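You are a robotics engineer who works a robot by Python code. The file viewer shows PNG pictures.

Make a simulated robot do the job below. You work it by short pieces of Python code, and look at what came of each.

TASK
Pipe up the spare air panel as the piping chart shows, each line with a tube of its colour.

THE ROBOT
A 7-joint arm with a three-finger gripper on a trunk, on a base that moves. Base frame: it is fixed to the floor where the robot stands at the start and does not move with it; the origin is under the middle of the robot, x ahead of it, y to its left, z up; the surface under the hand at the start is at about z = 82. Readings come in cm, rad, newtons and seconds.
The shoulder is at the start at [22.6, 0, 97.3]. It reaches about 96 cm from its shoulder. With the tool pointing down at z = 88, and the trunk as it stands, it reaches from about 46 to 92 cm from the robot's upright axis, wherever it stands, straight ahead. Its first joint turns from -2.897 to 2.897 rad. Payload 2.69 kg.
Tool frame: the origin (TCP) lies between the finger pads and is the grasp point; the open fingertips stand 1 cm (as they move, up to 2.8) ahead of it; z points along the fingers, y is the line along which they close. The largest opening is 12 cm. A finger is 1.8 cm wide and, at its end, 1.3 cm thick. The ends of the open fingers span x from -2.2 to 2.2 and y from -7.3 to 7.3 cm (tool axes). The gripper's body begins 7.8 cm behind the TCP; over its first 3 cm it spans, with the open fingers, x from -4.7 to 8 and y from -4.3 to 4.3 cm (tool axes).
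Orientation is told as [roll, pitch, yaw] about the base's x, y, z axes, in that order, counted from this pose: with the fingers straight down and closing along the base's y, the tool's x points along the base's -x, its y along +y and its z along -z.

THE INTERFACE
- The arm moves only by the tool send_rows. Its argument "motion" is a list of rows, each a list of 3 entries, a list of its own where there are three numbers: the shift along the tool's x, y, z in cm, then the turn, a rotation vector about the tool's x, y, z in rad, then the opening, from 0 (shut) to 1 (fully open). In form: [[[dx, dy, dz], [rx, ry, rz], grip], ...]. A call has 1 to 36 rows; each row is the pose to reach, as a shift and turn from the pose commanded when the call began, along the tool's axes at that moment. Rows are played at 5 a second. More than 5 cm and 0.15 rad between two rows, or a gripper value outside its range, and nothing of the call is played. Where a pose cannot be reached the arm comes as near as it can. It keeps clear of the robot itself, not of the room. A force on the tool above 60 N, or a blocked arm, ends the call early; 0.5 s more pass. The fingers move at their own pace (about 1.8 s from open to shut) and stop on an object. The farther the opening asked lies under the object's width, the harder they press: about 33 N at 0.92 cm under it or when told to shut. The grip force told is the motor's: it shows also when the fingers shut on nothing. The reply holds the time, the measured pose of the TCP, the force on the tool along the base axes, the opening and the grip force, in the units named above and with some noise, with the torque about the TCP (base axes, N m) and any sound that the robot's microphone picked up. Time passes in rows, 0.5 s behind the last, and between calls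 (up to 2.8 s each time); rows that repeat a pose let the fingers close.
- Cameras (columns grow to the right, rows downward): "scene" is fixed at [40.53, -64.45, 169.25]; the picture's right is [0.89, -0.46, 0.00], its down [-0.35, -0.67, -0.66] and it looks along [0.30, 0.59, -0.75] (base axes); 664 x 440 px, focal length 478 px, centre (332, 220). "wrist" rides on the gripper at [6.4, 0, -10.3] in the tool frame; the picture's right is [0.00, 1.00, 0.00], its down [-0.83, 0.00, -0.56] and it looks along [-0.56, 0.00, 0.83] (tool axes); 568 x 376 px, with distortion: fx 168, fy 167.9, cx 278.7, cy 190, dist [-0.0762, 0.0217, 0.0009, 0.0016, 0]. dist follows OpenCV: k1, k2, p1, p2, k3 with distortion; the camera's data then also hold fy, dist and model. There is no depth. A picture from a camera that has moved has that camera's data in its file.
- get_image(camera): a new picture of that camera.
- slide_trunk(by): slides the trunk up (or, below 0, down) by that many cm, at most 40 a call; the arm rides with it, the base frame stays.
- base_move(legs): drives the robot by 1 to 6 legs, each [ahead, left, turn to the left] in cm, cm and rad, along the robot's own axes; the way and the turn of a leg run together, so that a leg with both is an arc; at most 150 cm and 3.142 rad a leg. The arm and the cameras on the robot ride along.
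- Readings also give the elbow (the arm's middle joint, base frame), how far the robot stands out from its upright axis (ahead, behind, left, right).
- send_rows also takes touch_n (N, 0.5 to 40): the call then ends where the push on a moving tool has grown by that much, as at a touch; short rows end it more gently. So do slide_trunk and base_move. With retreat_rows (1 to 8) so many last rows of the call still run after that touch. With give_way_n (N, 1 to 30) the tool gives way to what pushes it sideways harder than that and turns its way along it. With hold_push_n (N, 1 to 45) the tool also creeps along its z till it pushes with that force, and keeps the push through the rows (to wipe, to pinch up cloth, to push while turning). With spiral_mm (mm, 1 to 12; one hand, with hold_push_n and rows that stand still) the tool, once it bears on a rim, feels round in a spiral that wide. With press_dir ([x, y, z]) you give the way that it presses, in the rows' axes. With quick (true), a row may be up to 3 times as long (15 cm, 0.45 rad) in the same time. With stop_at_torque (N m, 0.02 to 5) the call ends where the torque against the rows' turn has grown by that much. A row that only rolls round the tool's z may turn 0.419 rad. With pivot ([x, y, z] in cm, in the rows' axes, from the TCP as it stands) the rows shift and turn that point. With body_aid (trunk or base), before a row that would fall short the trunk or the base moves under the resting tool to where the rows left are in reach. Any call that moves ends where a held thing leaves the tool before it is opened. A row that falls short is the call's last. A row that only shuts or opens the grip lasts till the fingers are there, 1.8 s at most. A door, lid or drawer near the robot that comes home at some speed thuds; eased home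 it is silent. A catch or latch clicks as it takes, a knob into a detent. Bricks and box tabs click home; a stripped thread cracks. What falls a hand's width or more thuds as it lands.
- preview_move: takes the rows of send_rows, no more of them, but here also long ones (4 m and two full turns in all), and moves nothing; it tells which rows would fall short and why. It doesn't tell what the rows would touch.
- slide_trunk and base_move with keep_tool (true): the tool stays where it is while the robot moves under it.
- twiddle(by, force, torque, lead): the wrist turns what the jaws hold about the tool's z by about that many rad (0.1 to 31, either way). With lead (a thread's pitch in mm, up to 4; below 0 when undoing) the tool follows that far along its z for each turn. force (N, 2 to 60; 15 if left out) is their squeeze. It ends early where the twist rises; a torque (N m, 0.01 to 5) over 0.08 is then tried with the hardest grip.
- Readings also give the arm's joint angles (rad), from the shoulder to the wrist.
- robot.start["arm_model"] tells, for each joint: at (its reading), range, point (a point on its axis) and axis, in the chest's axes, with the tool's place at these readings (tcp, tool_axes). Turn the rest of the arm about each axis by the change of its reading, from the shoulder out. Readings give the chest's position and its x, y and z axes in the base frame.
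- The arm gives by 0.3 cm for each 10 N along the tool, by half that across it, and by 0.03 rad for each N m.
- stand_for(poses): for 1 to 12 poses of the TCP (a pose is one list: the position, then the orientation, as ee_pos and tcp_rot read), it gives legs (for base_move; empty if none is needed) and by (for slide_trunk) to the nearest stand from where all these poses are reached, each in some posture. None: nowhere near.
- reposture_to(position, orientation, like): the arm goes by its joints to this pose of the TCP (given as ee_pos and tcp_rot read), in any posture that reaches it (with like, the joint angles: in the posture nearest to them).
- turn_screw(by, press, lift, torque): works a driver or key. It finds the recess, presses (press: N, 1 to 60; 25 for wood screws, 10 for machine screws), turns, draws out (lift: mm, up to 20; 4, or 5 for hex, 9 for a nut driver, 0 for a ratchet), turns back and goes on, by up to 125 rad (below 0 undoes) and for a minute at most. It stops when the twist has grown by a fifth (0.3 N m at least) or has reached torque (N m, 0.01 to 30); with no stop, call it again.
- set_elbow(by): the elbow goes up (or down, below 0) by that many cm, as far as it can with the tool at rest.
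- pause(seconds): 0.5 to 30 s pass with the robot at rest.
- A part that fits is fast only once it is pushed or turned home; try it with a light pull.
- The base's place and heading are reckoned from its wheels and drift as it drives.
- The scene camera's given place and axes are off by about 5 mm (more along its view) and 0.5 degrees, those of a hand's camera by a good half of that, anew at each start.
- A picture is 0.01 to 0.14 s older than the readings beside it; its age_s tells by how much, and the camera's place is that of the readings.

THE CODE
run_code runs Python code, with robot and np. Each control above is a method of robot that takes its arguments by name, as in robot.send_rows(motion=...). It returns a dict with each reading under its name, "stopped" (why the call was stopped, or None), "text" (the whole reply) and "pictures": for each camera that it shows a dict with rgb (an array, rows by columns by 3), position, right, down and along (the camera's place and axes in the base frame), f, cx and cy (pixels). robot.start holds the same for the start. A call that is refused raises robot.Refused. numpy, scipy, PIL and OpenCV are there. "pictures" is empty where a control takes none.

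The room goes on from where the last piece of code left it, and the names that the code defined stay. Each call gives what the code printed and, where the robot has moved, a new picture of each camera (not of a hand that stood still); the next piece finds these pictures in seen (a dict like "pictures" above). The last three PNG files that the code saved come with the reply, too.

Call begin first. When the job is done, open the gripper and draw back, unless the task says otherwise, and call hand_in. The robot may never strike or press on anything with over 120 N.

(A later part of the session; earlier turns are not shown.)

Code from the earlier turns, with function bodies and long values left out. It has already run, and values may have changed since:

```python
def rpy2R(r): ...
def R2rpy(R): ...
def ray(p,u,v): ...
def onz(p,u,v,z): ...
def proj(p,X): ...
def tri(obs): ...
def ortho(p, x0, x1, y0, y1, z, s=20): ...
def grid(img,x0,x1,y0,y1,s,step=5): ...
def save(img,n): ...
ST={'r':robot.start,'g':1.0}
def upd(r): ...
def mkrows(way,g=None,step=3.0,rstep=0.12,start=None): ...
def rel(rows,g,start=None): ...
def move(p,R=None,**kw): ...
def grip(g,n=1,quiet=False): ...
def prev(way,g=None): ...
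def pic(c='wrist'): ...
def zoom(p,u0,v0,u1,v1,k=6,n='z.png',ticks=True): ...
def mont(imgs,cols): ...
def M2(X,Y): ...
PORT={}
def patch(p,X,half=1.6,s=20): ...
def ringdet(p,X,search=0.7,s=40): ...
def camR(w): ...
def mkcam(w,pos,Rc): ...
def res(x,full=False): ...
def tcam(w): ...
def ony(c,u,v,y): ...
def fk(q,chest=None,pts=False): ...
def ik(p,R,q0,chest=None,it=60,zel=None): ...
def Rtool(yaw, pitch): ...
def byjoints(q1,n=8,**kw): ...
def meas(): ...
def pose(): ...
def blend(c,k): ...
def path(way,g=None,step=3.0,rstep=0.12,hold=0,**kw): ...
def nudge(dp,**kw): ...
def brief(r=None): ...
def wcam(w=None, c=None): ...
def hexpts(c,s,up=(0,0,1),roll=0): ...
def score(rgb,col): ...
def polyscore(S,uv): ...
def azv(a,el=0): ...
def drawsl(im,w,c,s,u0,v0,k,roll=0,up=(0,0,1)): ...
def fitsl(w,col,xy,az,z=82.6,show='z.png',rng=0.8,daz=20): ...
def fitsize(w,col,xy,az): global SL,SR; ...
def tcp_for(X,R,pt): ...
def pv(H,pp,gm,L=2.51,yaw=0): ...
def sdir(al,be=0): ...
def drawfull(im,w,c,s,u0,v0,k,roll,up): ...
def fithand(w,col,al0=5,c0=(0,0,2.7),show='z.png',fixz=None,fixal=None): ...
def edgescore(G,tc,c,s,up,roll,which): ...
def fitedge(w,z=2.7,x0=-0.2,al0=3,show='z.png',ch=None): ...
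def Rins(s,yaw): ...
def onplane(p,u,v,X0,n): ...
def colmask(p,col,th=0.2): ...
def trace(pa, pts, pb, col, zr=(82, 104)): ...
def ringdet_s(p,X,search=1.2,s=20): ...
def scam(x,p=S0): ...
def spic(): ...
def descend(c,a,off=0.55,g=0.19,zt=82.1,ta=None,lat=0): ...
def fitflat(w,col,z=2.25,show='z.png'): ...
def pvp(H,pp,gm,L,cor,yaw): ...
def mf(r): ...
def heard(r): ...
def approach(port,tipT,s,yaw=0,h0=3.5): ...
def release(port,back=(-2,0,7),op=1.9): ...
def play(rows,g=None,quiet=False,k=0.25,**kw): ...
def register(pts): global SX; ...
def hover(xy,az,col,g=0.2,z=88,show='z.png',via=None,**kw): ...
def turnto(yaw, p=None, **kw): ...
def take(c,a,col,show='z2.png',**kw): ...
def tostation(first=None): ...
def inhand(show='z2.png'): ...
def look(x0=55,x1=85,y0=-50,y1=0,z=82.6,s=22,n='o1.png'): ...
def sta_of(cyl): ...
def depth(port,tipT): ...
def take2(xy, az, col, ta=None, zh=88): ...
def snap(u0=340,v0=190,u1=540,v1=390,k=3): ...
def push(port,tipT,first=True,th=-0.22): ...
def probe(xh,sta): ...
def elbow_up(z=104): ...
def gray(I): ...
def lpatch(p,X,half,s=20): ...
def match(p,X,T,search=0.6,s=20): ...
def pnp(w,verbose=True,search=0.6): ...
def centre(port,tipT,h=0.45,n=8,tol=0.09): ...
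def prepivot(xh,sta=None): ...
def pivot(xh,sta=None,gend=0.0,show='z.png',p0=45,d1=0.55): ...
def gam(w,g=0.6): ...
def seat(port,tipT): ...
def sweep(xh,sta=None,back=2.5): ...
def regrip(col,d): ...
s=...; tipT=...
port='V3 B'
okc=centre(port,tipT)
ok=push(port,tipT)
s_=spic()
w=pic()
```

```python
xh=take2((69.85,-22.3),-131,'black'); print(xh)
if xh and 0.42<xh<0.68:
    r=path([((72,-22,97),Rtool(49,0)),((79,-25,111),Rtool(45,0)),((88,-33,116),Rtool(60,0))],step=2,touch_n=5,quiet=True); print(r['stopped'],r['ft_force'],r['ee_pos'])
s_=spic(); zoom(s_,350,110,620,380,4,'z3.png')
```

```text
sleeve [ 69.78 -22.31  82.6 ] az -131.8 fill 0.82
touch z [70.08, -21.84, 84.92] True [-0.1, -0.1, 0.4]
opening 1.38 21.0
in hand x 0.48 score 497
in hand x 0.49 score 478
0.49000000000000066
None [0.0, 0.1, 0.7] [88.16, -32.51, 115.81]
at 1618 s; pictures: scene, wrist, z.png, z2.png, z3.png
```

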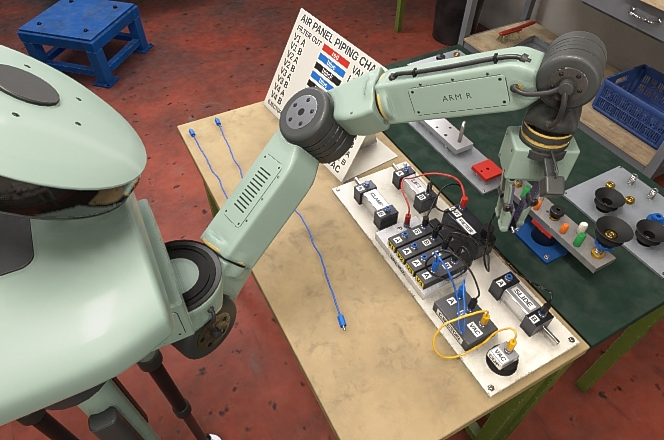

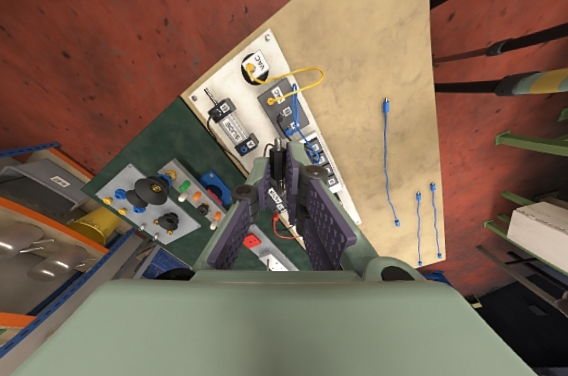

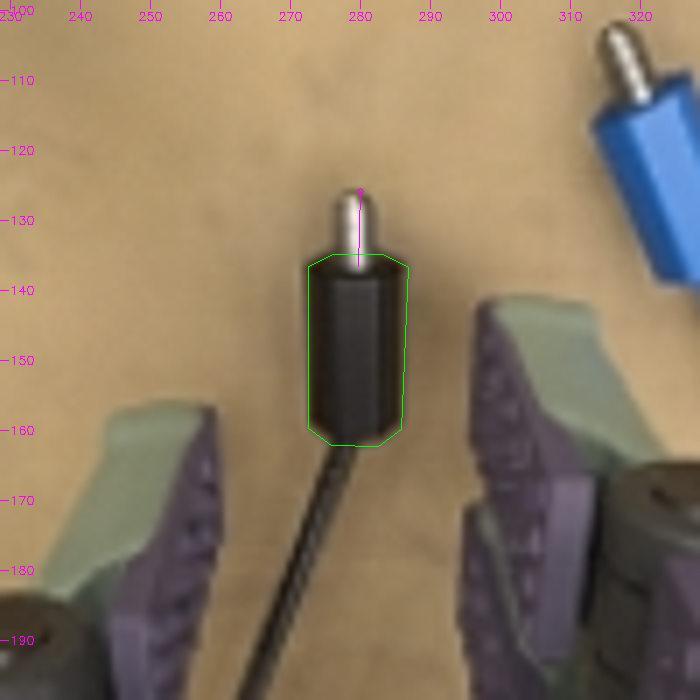

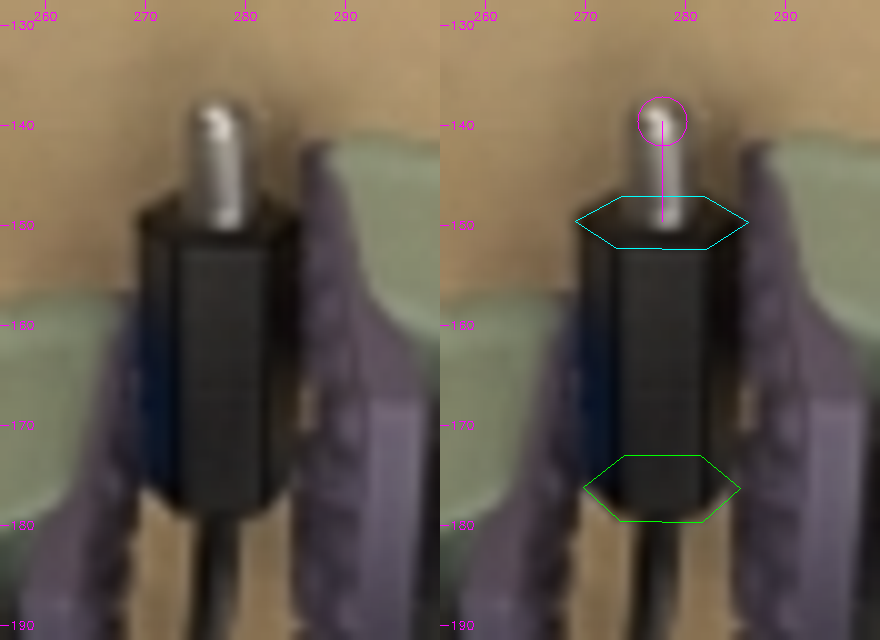

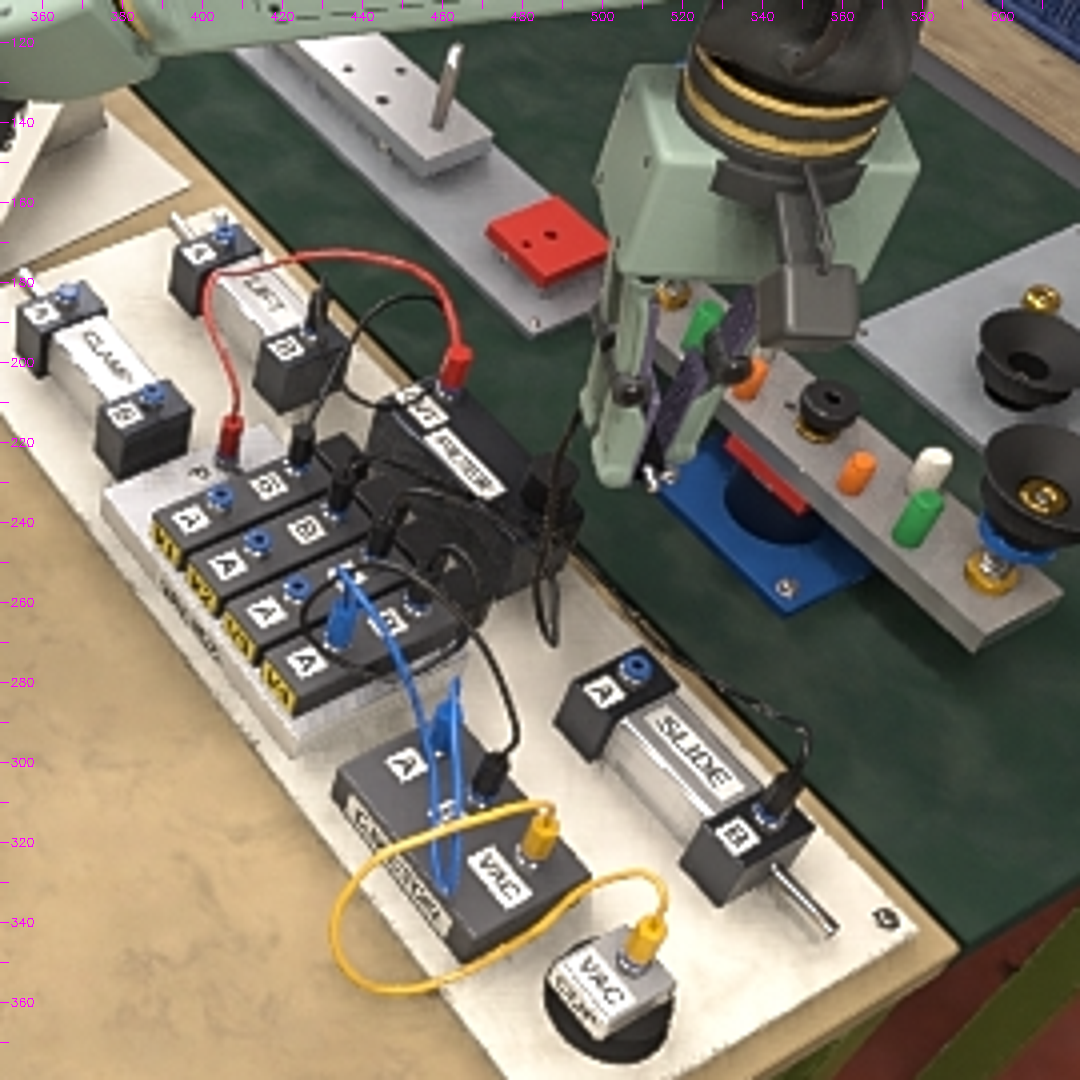

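```python
r=path([((97,-38,112),Rtool(70,0)),((101,-24,112),Rtool(50,0)),((100,-8,113),Rtool(10,0)),((95,2,111),Rtool(0,15))],step=2,touch_n=5,quiet=True); print(r['stopped'],r['ft_force'],r['ee_pos'])
s_=spic(); a=zoom(s_,350,90,570,310,4,'z.png')
if not r['stopped']:
    r=path([((91,2,103),Rtool(0,35)),((89.5,2,98),Rtool(0,45))],step=2,touch_n=5,quiet=True); print(r['stopped'],r['ft_force'],r['elbow'])
s_=spic(); zoom(s_,350,110,570,330,4,'z3.png')
```

```text
None [0.6, -0.2, -0.1] [94.96, 2.21, 110.42]
None [0.1, -0.5, -0.8] [42.14, 17.62, 103.24]
at 1646 s; pictures: scene, wrist, z.png, z3.png
```

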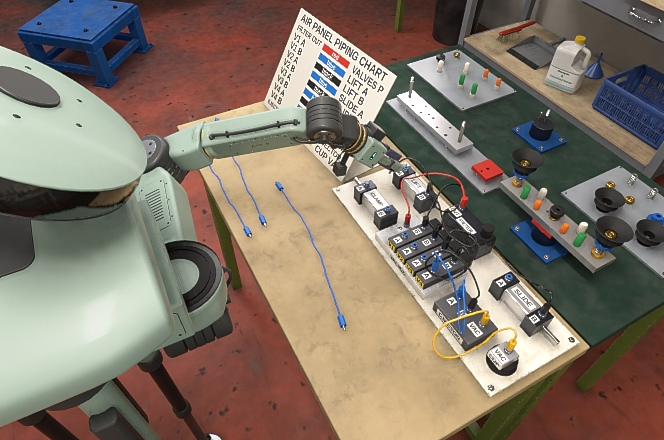

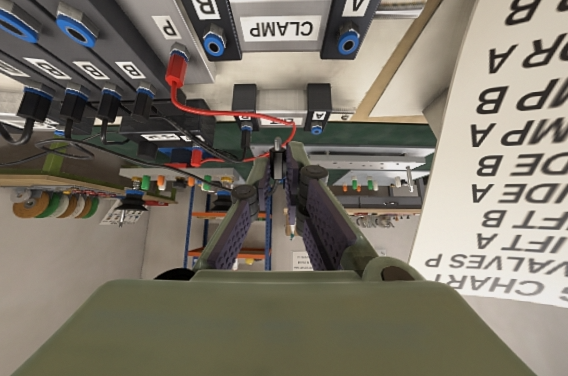

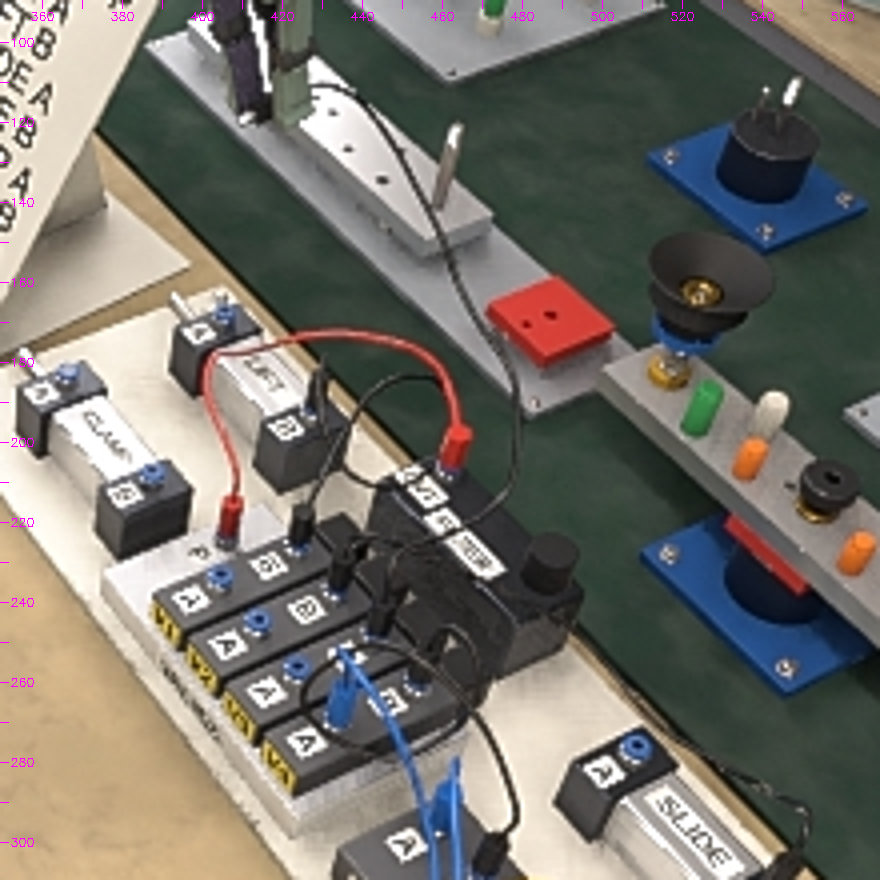

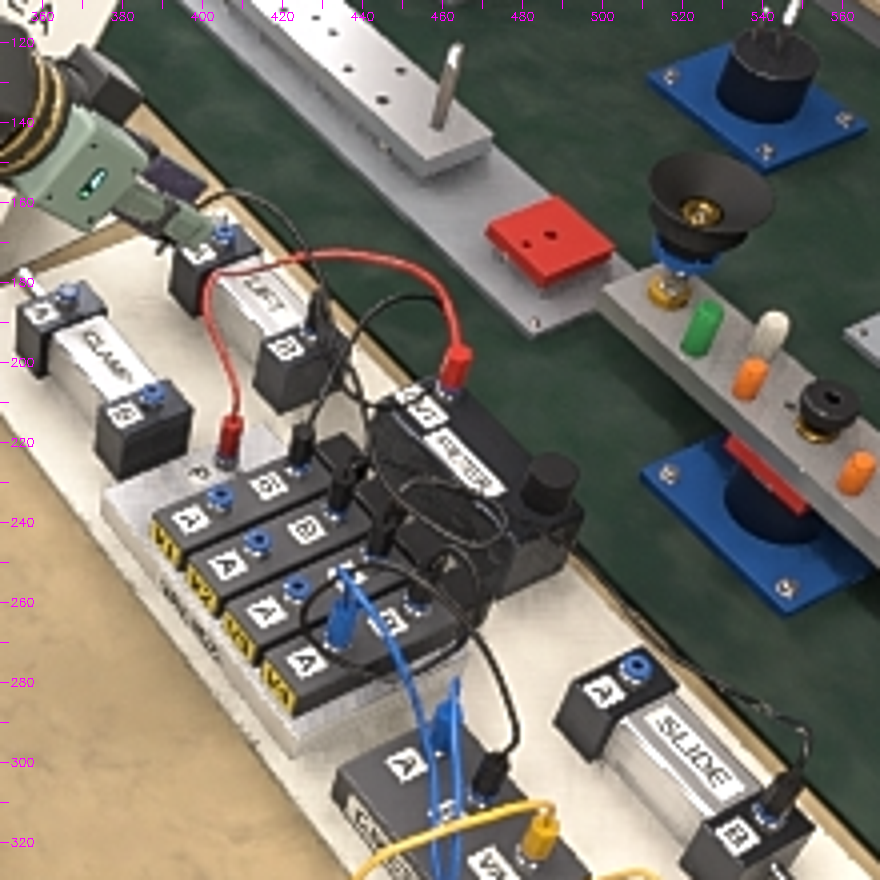

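```python
print(sweep(xh))
s_=spic(); zoom(s_,350,140,510,280,6,'z3.png')
w=pic(); zoom(w,180,60,380,260,4,'z.png')
```

```text
True
at 1654 s; pictures: scene, wrist, z3.png, z.png
```

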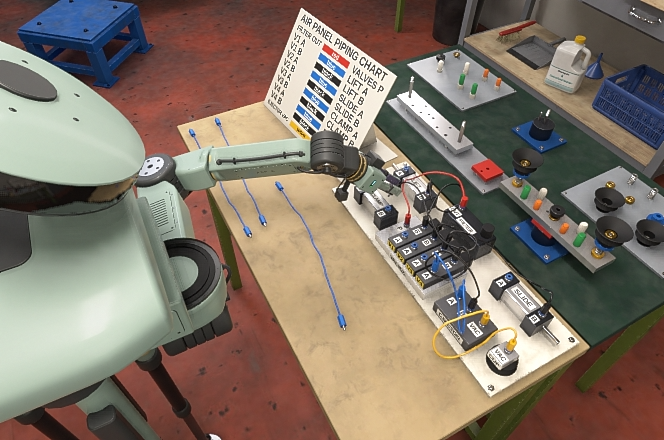

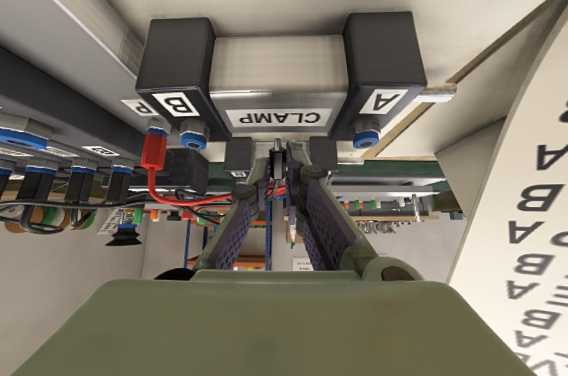

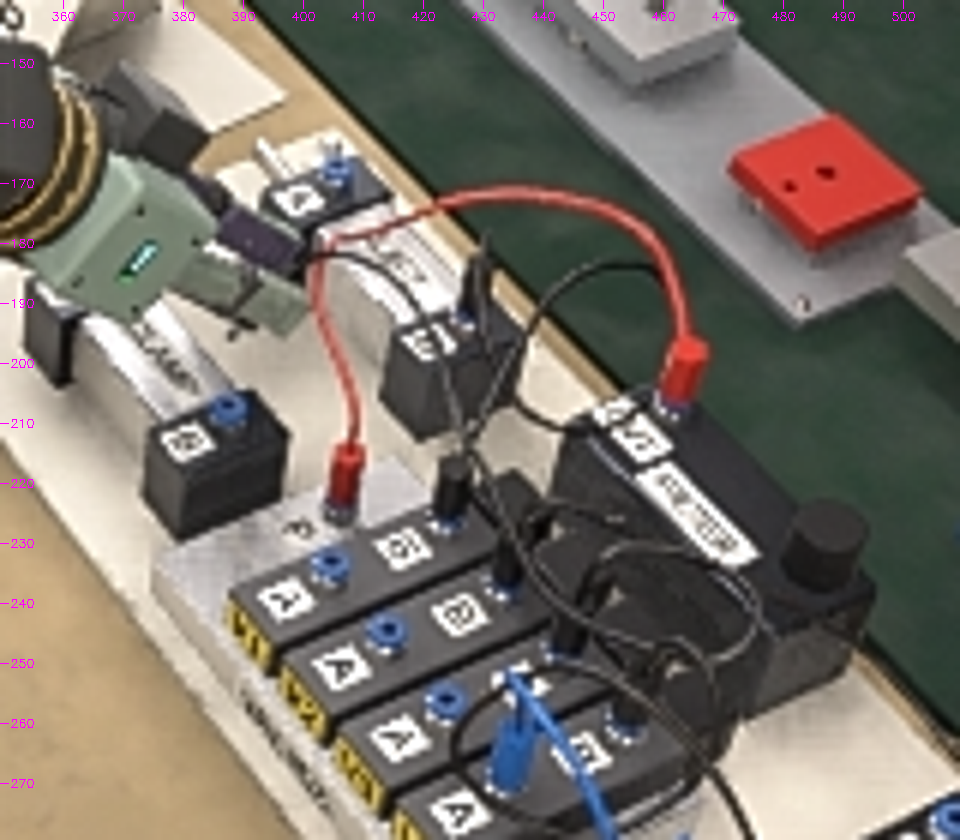

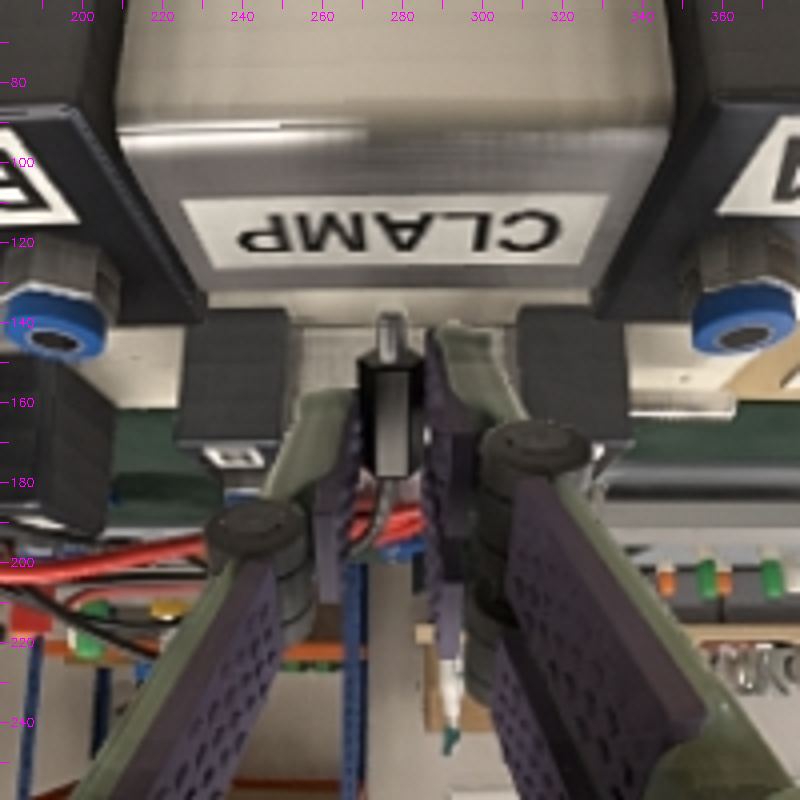

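```python
ok=pivot(xh,low=True); print(ok)
if ok:
    grip(0,2); move((87.5,1,98),Rtool(0,0),step=1.5,touch_n=5,quiet=True); tipT,s=inhand(); print(tipT,s,ST['r']['opening'])
    port='CLAMP B'; R=Rins(s,0)
    r=path([(tcp_for(PORT[port]+[0,0,3],R,tipT),R)],step=1.5,touch_n=5,quiet=True)
s_=spic(); zoom(s_,350,140,510,290,6,'z3.png')
```

```text
pv [89.85, 2.05, 90.02] [ 9.82  0.22 -0.45] 1.38 19.2 elbow z 104.71
  pv [90.43, 2.13, 90.06] [7.72 1.14 0.02] 1.26 14.2 elbow z 108.06
  pv [89.58, 2.04, 90.59] [5.49 0.92 0.16] 1.26 14.0 elbow z 108.28
  pv [88.75, 2.03, 90.75] [ 6.58 -0.47 -0.21] 1.26 13.5 elbow z 108.6
True
t 1669.6 pos [89.51, 2.02, 92.26] rot [-0.007, -0.003, -0.001] F [0.1, 0.7, 0.5] T [0.02, -0.02, -0.02] open 1.26 gf 32.6 q [-1.18, 1.75, 1.4, 1.54, -1.75, -1.74, -0.4]
   > mean force: [0.2, -0.42, -0.19]
hand c [ 0.07 -0.04  2.45] al -8.9 tip [-0.27 -0.04  4.62] score 386.5
[-0.26985473 -0.03855929  4.62356837] [-0.15454583  0.          0.98798562] 1.26
at 1676 s; pictures: scene, wrist, z.png, z2.png, z3.png
```

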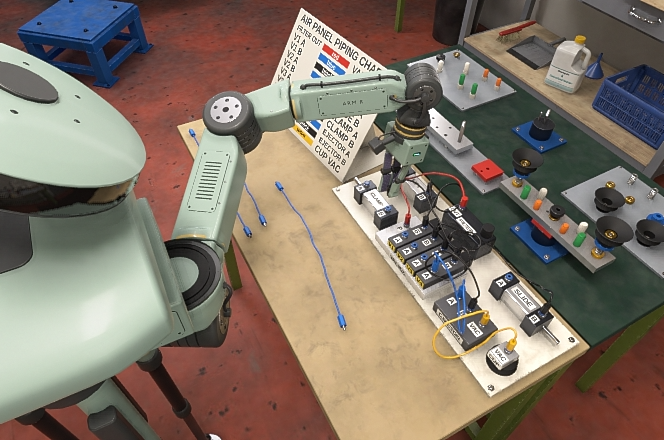

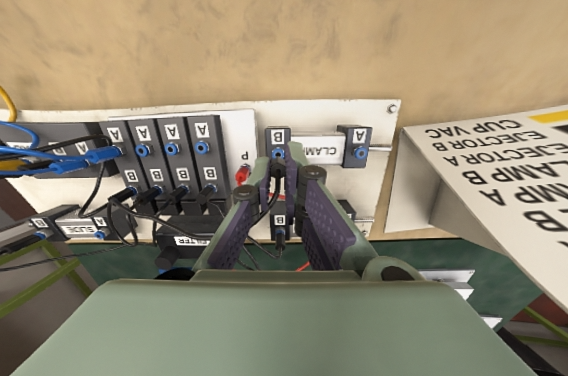

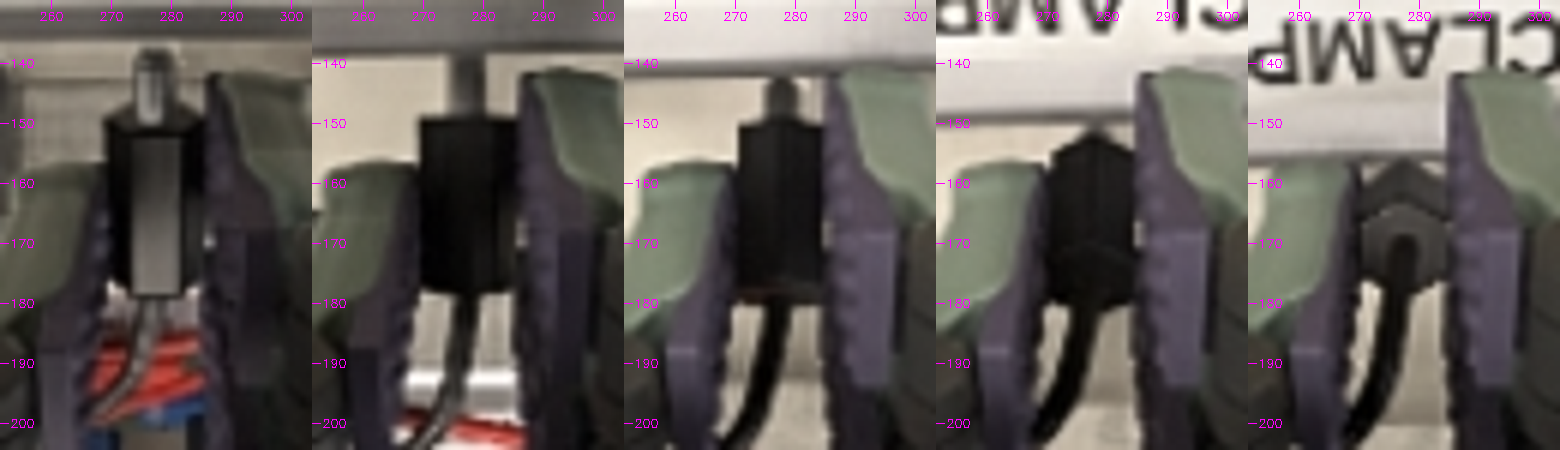

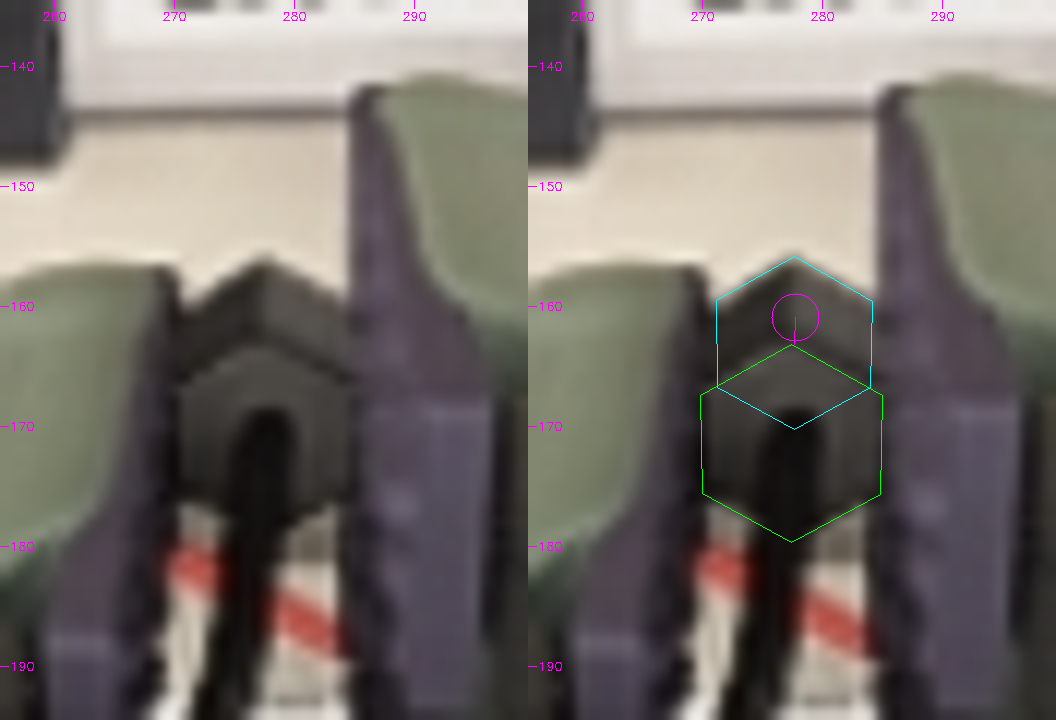

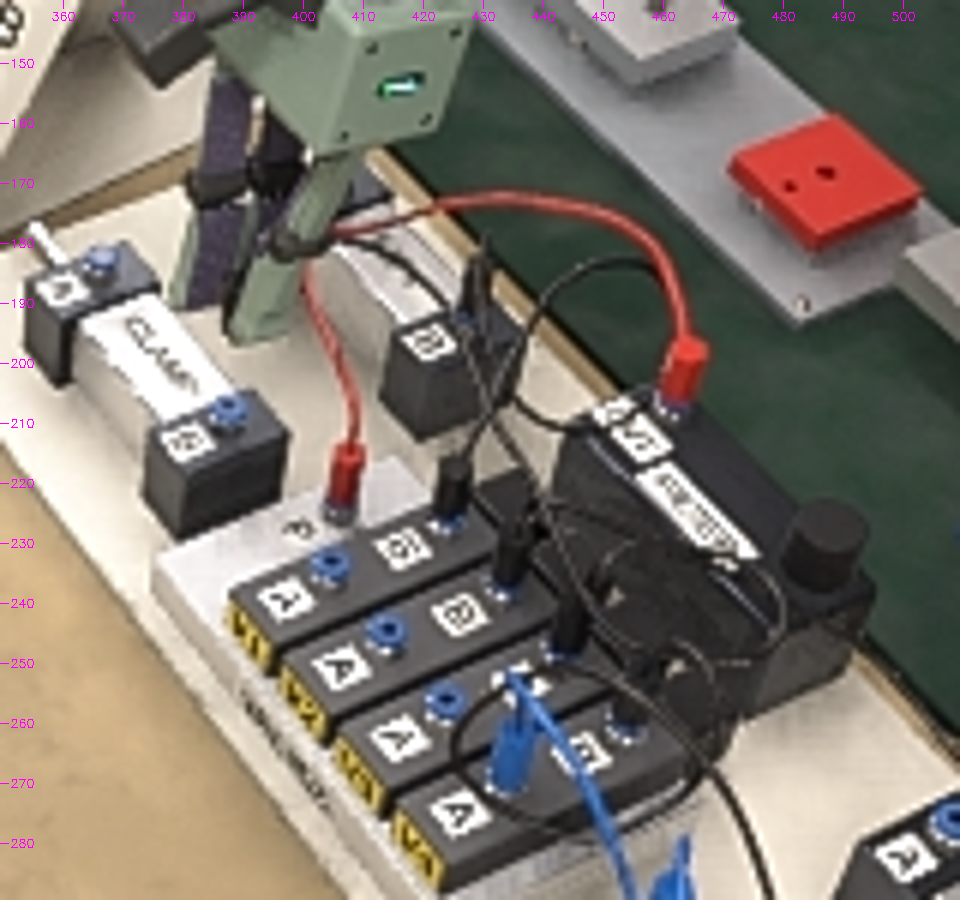

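```python
print(approach(port,tipT,s,0))
okc=centre(port,tipT); print(okc)
w=pic(); zoom(w,220,100,340,220,6,'z.png')
if okc:
    ok=push(port,tipT); print(ok)
    if ok: print(release(port,back=(-1,0,8)))
s_=spic(); zoom(s_,330,130,580,370,4,'z3.png')
```

```text
True
pnp rings 4 labels 13 dp [-0.04 -0.01 -0.08] dr [ 0.0006  0.0094 -0.0001] res 0.13
  tip-port [-0.05  0.04  0.79]
  tip-port [-0.04  0.04  0.44]
True
  first resistance [ 0.01 -0.03 -0.73] [1.0, -0.4, -0.5] []
  push [ 3.01 -1.15  4.07] [ 0.01 -0.02 -0.73]
  push [ 2.97 -1.08  5.83] [ 0.01 -0.03 -0.81]
  push [ 2.05 -0.41  7.87] [ 0.01 -0.03 -0.87]
  push [ 3.02 -0.59 11.83] [ 0.01 -0.02 -0.98]
    ['heard: snap']
  push [ 2.93 -0.41  8.99] [ 0.03 -0.02 -1.26]
  push [ 2.37 -0.03 11.19] [ 0.03 -0.02 -1.37]
  push [ 3.02  0.47 16.45] [ 0.03 -0.02 -1.37]
  pull [ 3.93  0.43 -8.82] [ 0.03 -0.02 -1.37]
  snap ['heard: snap'] holds True
True
True
at 1701 s; pictures: scene, wrist, z.png, z3.png
```

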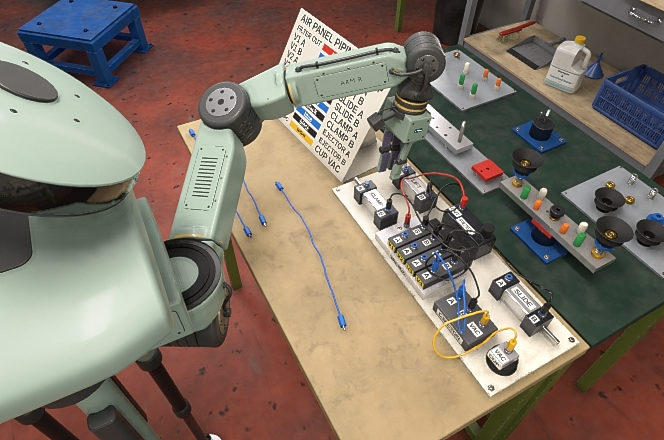

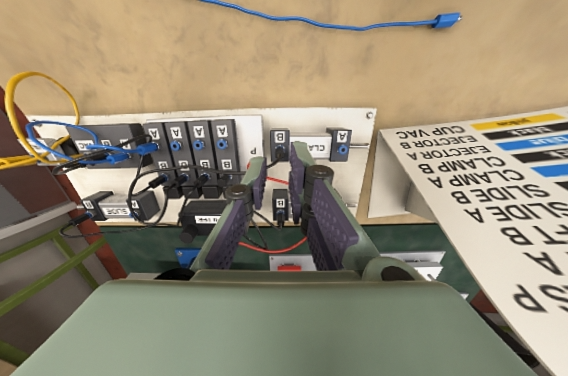

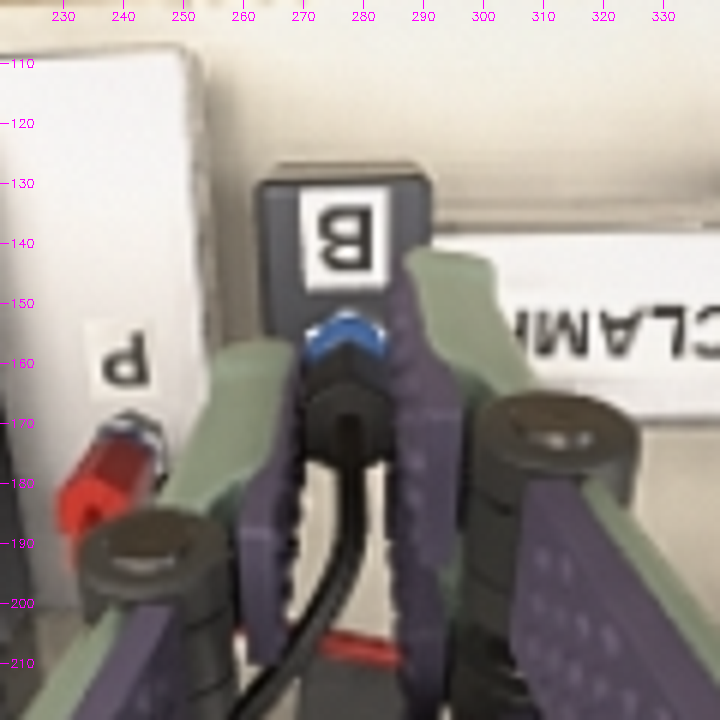

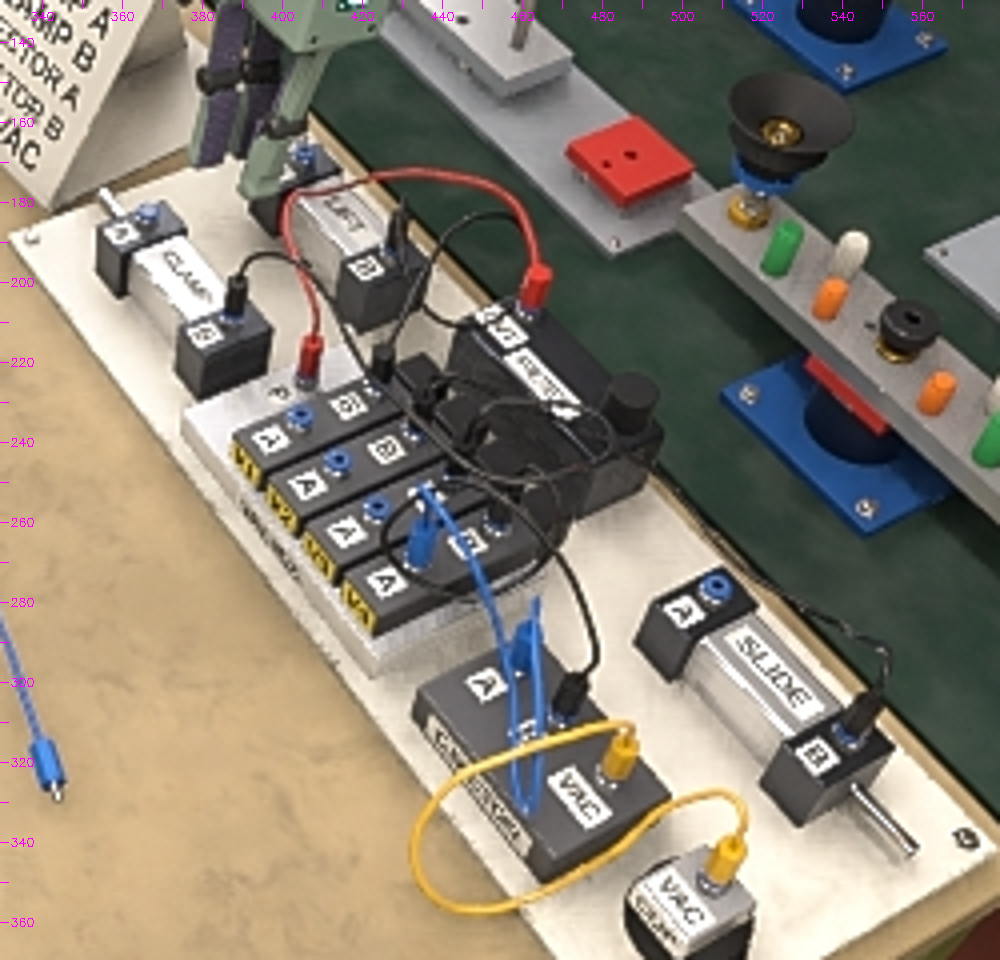

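```python
r=path([((78,-6,103),Rtool(30,0)),((69,-16,97),Rtool(78,0))],step=2.5,touch_n=6,quiet=True); print(brief())
prev([((65.3,-20.8,93),Rtool(80,0)),((65.3,-20.8,84.7),Rtool(80,0))])
look(58,78,-30,-8,s=30)
```

```text
t 1710.6 pos [68.91, -16.08, 97.33] rot [0.014, -0.009, 1.364] F [0.2, -0.5, -0.1] T [0.0, 0.03, 0.01] open 1.85 gf 0.0 q [-1.36, 1.95, 1.12, 2.3, -2.15, -1.65, -2.41]
None
every row is in reach
at 1711 s; pictures: scene, wrist, o1.png
```

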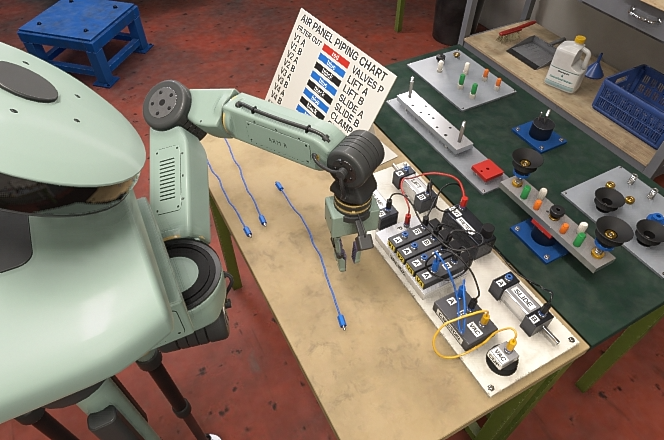

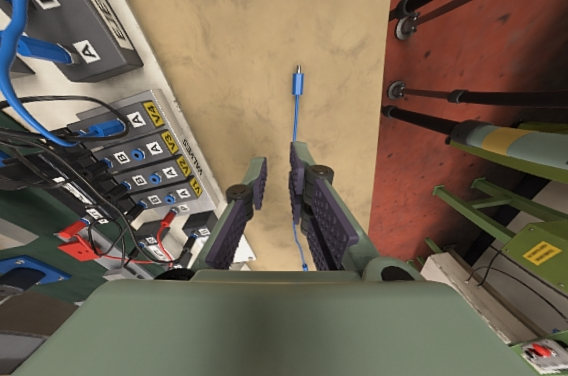

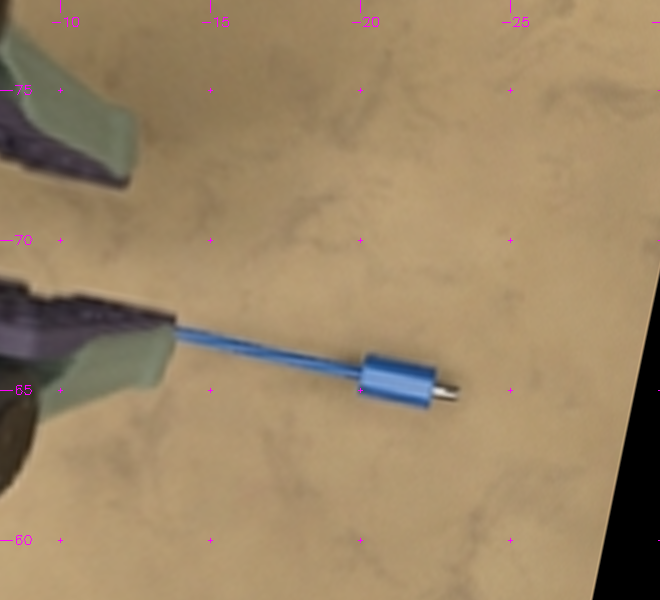

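```python
xh=take2((65.3,-21.3),-100,'blue'); print(xh); print(brief())
```

```text
sleeve [ 65.25 -21.21  82.6 ] az -102.0 fill 0.86
touch z [65.35, -20.75, 84.72] True [0.4, 0.0, 0.2]
opening 1.41 19.4
in hand x 0.52 score 406
in hand x 0.55 score 435
0.5500000000000007
t 1719.7 pos [65.35, -20.55, 86.98] rot [0.002, -0.003, 1.366] F [0.6, 0.7, -0.3] T [-0.02, 0.01, 0.02] open 1.41 gf 19.8 q [-1.25, 1.86, 1.32, 2.53, -1.93, -1.48, -2.66]
None
at 1720 s; pictures: scene, wrist, z.png, z2.png
```

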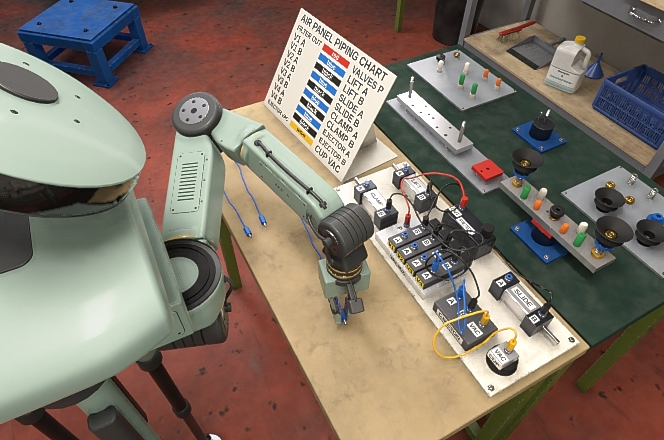

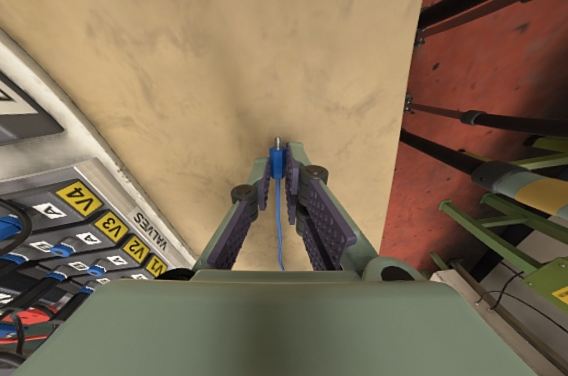

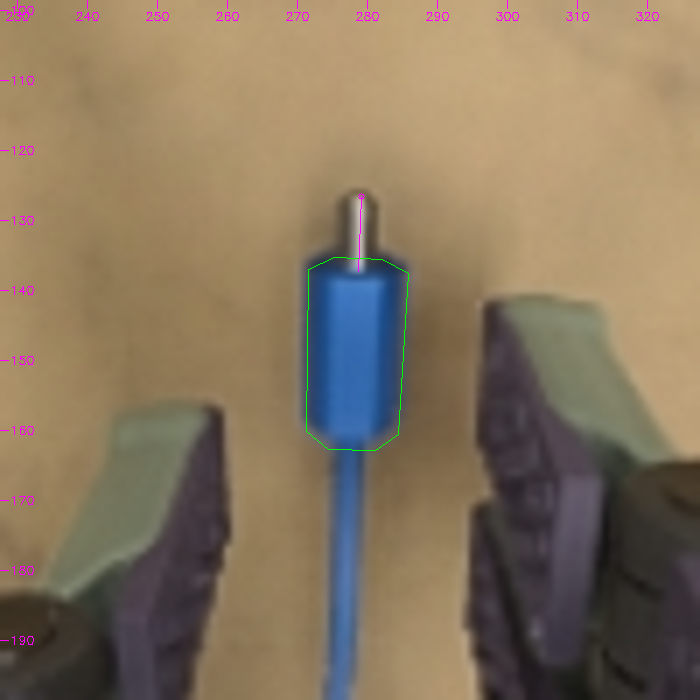

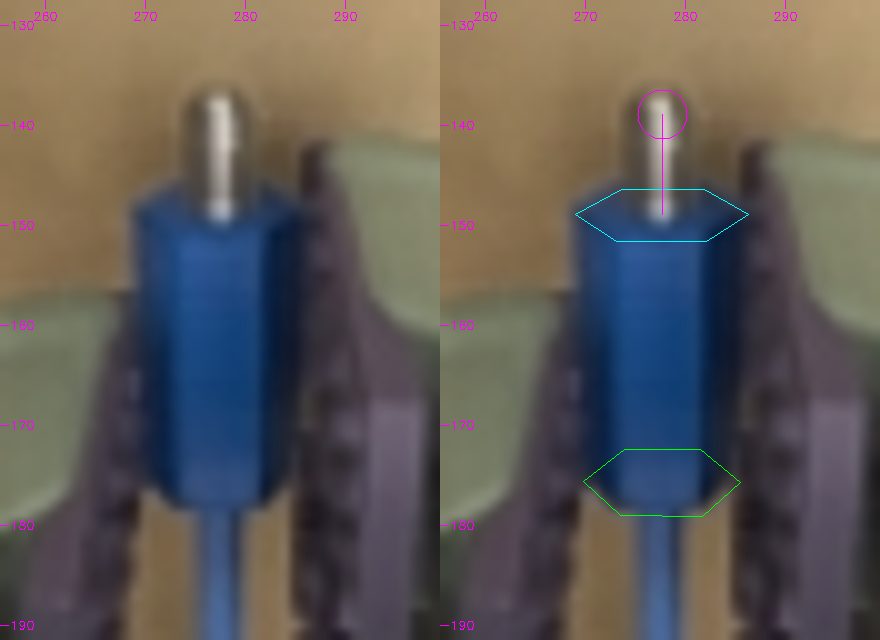

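```python
r=path([((68,-17,97),Rtool(78,0)),((80,-10,106),Rtool(70,0)),((93,-3,106),Rtool(50,0)),((95,2,103),Rtool(15,15)),((91,2,100),Rtool(0,38)),((89.5,2,98),Rtool(0,45))],step=2,touch_n=6,quiet=True); print(r['stopped'],r['elbow'])
s_=spic(); zoom(s_,260,100,480,290,5,'z3.png')
```

```text
None [43.1, 17.36, 100.21]
at 1743 s; pictures: scene, wrist, z3.png
```

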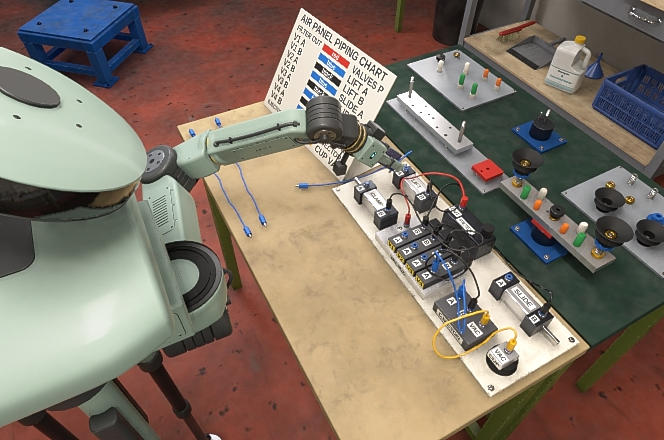

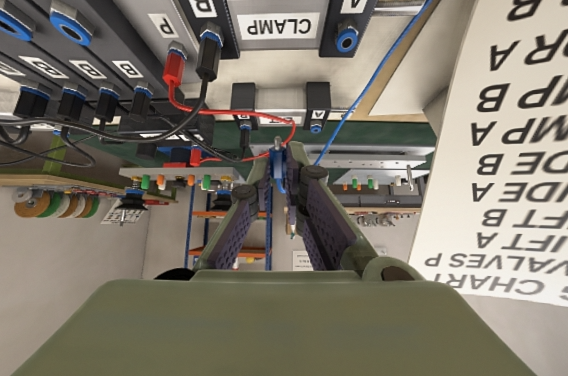

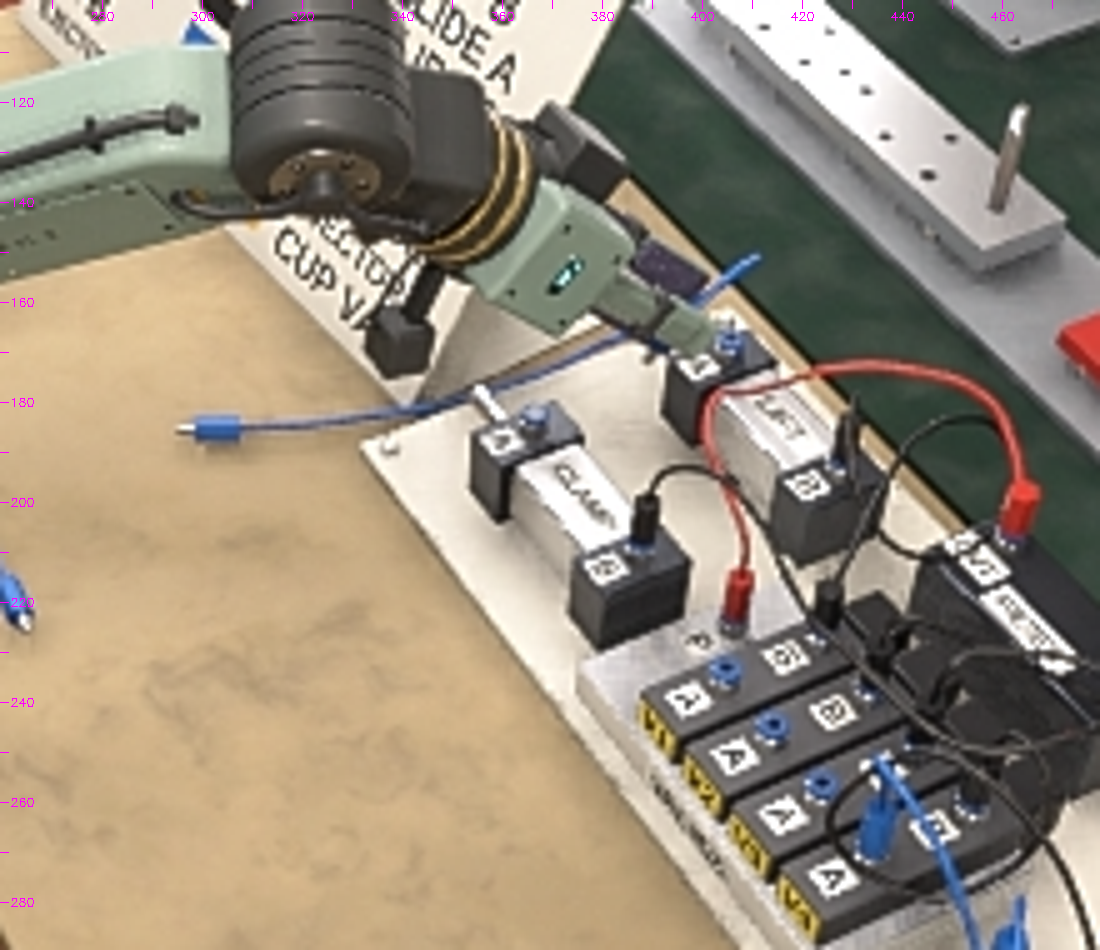

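```python
elbow_up(106)
print(sweep(xh))
s_=spic(); zoom(s_,290,120,470,280,5,'z3.png')
w=pic(); zoom(w,180,60,380,260,4,'z.png')
```

```text
elbow [41.11, 17.65, 105.2] None
True
at 1752 s; pictures: scene, wrist, z3.png, z.png
```

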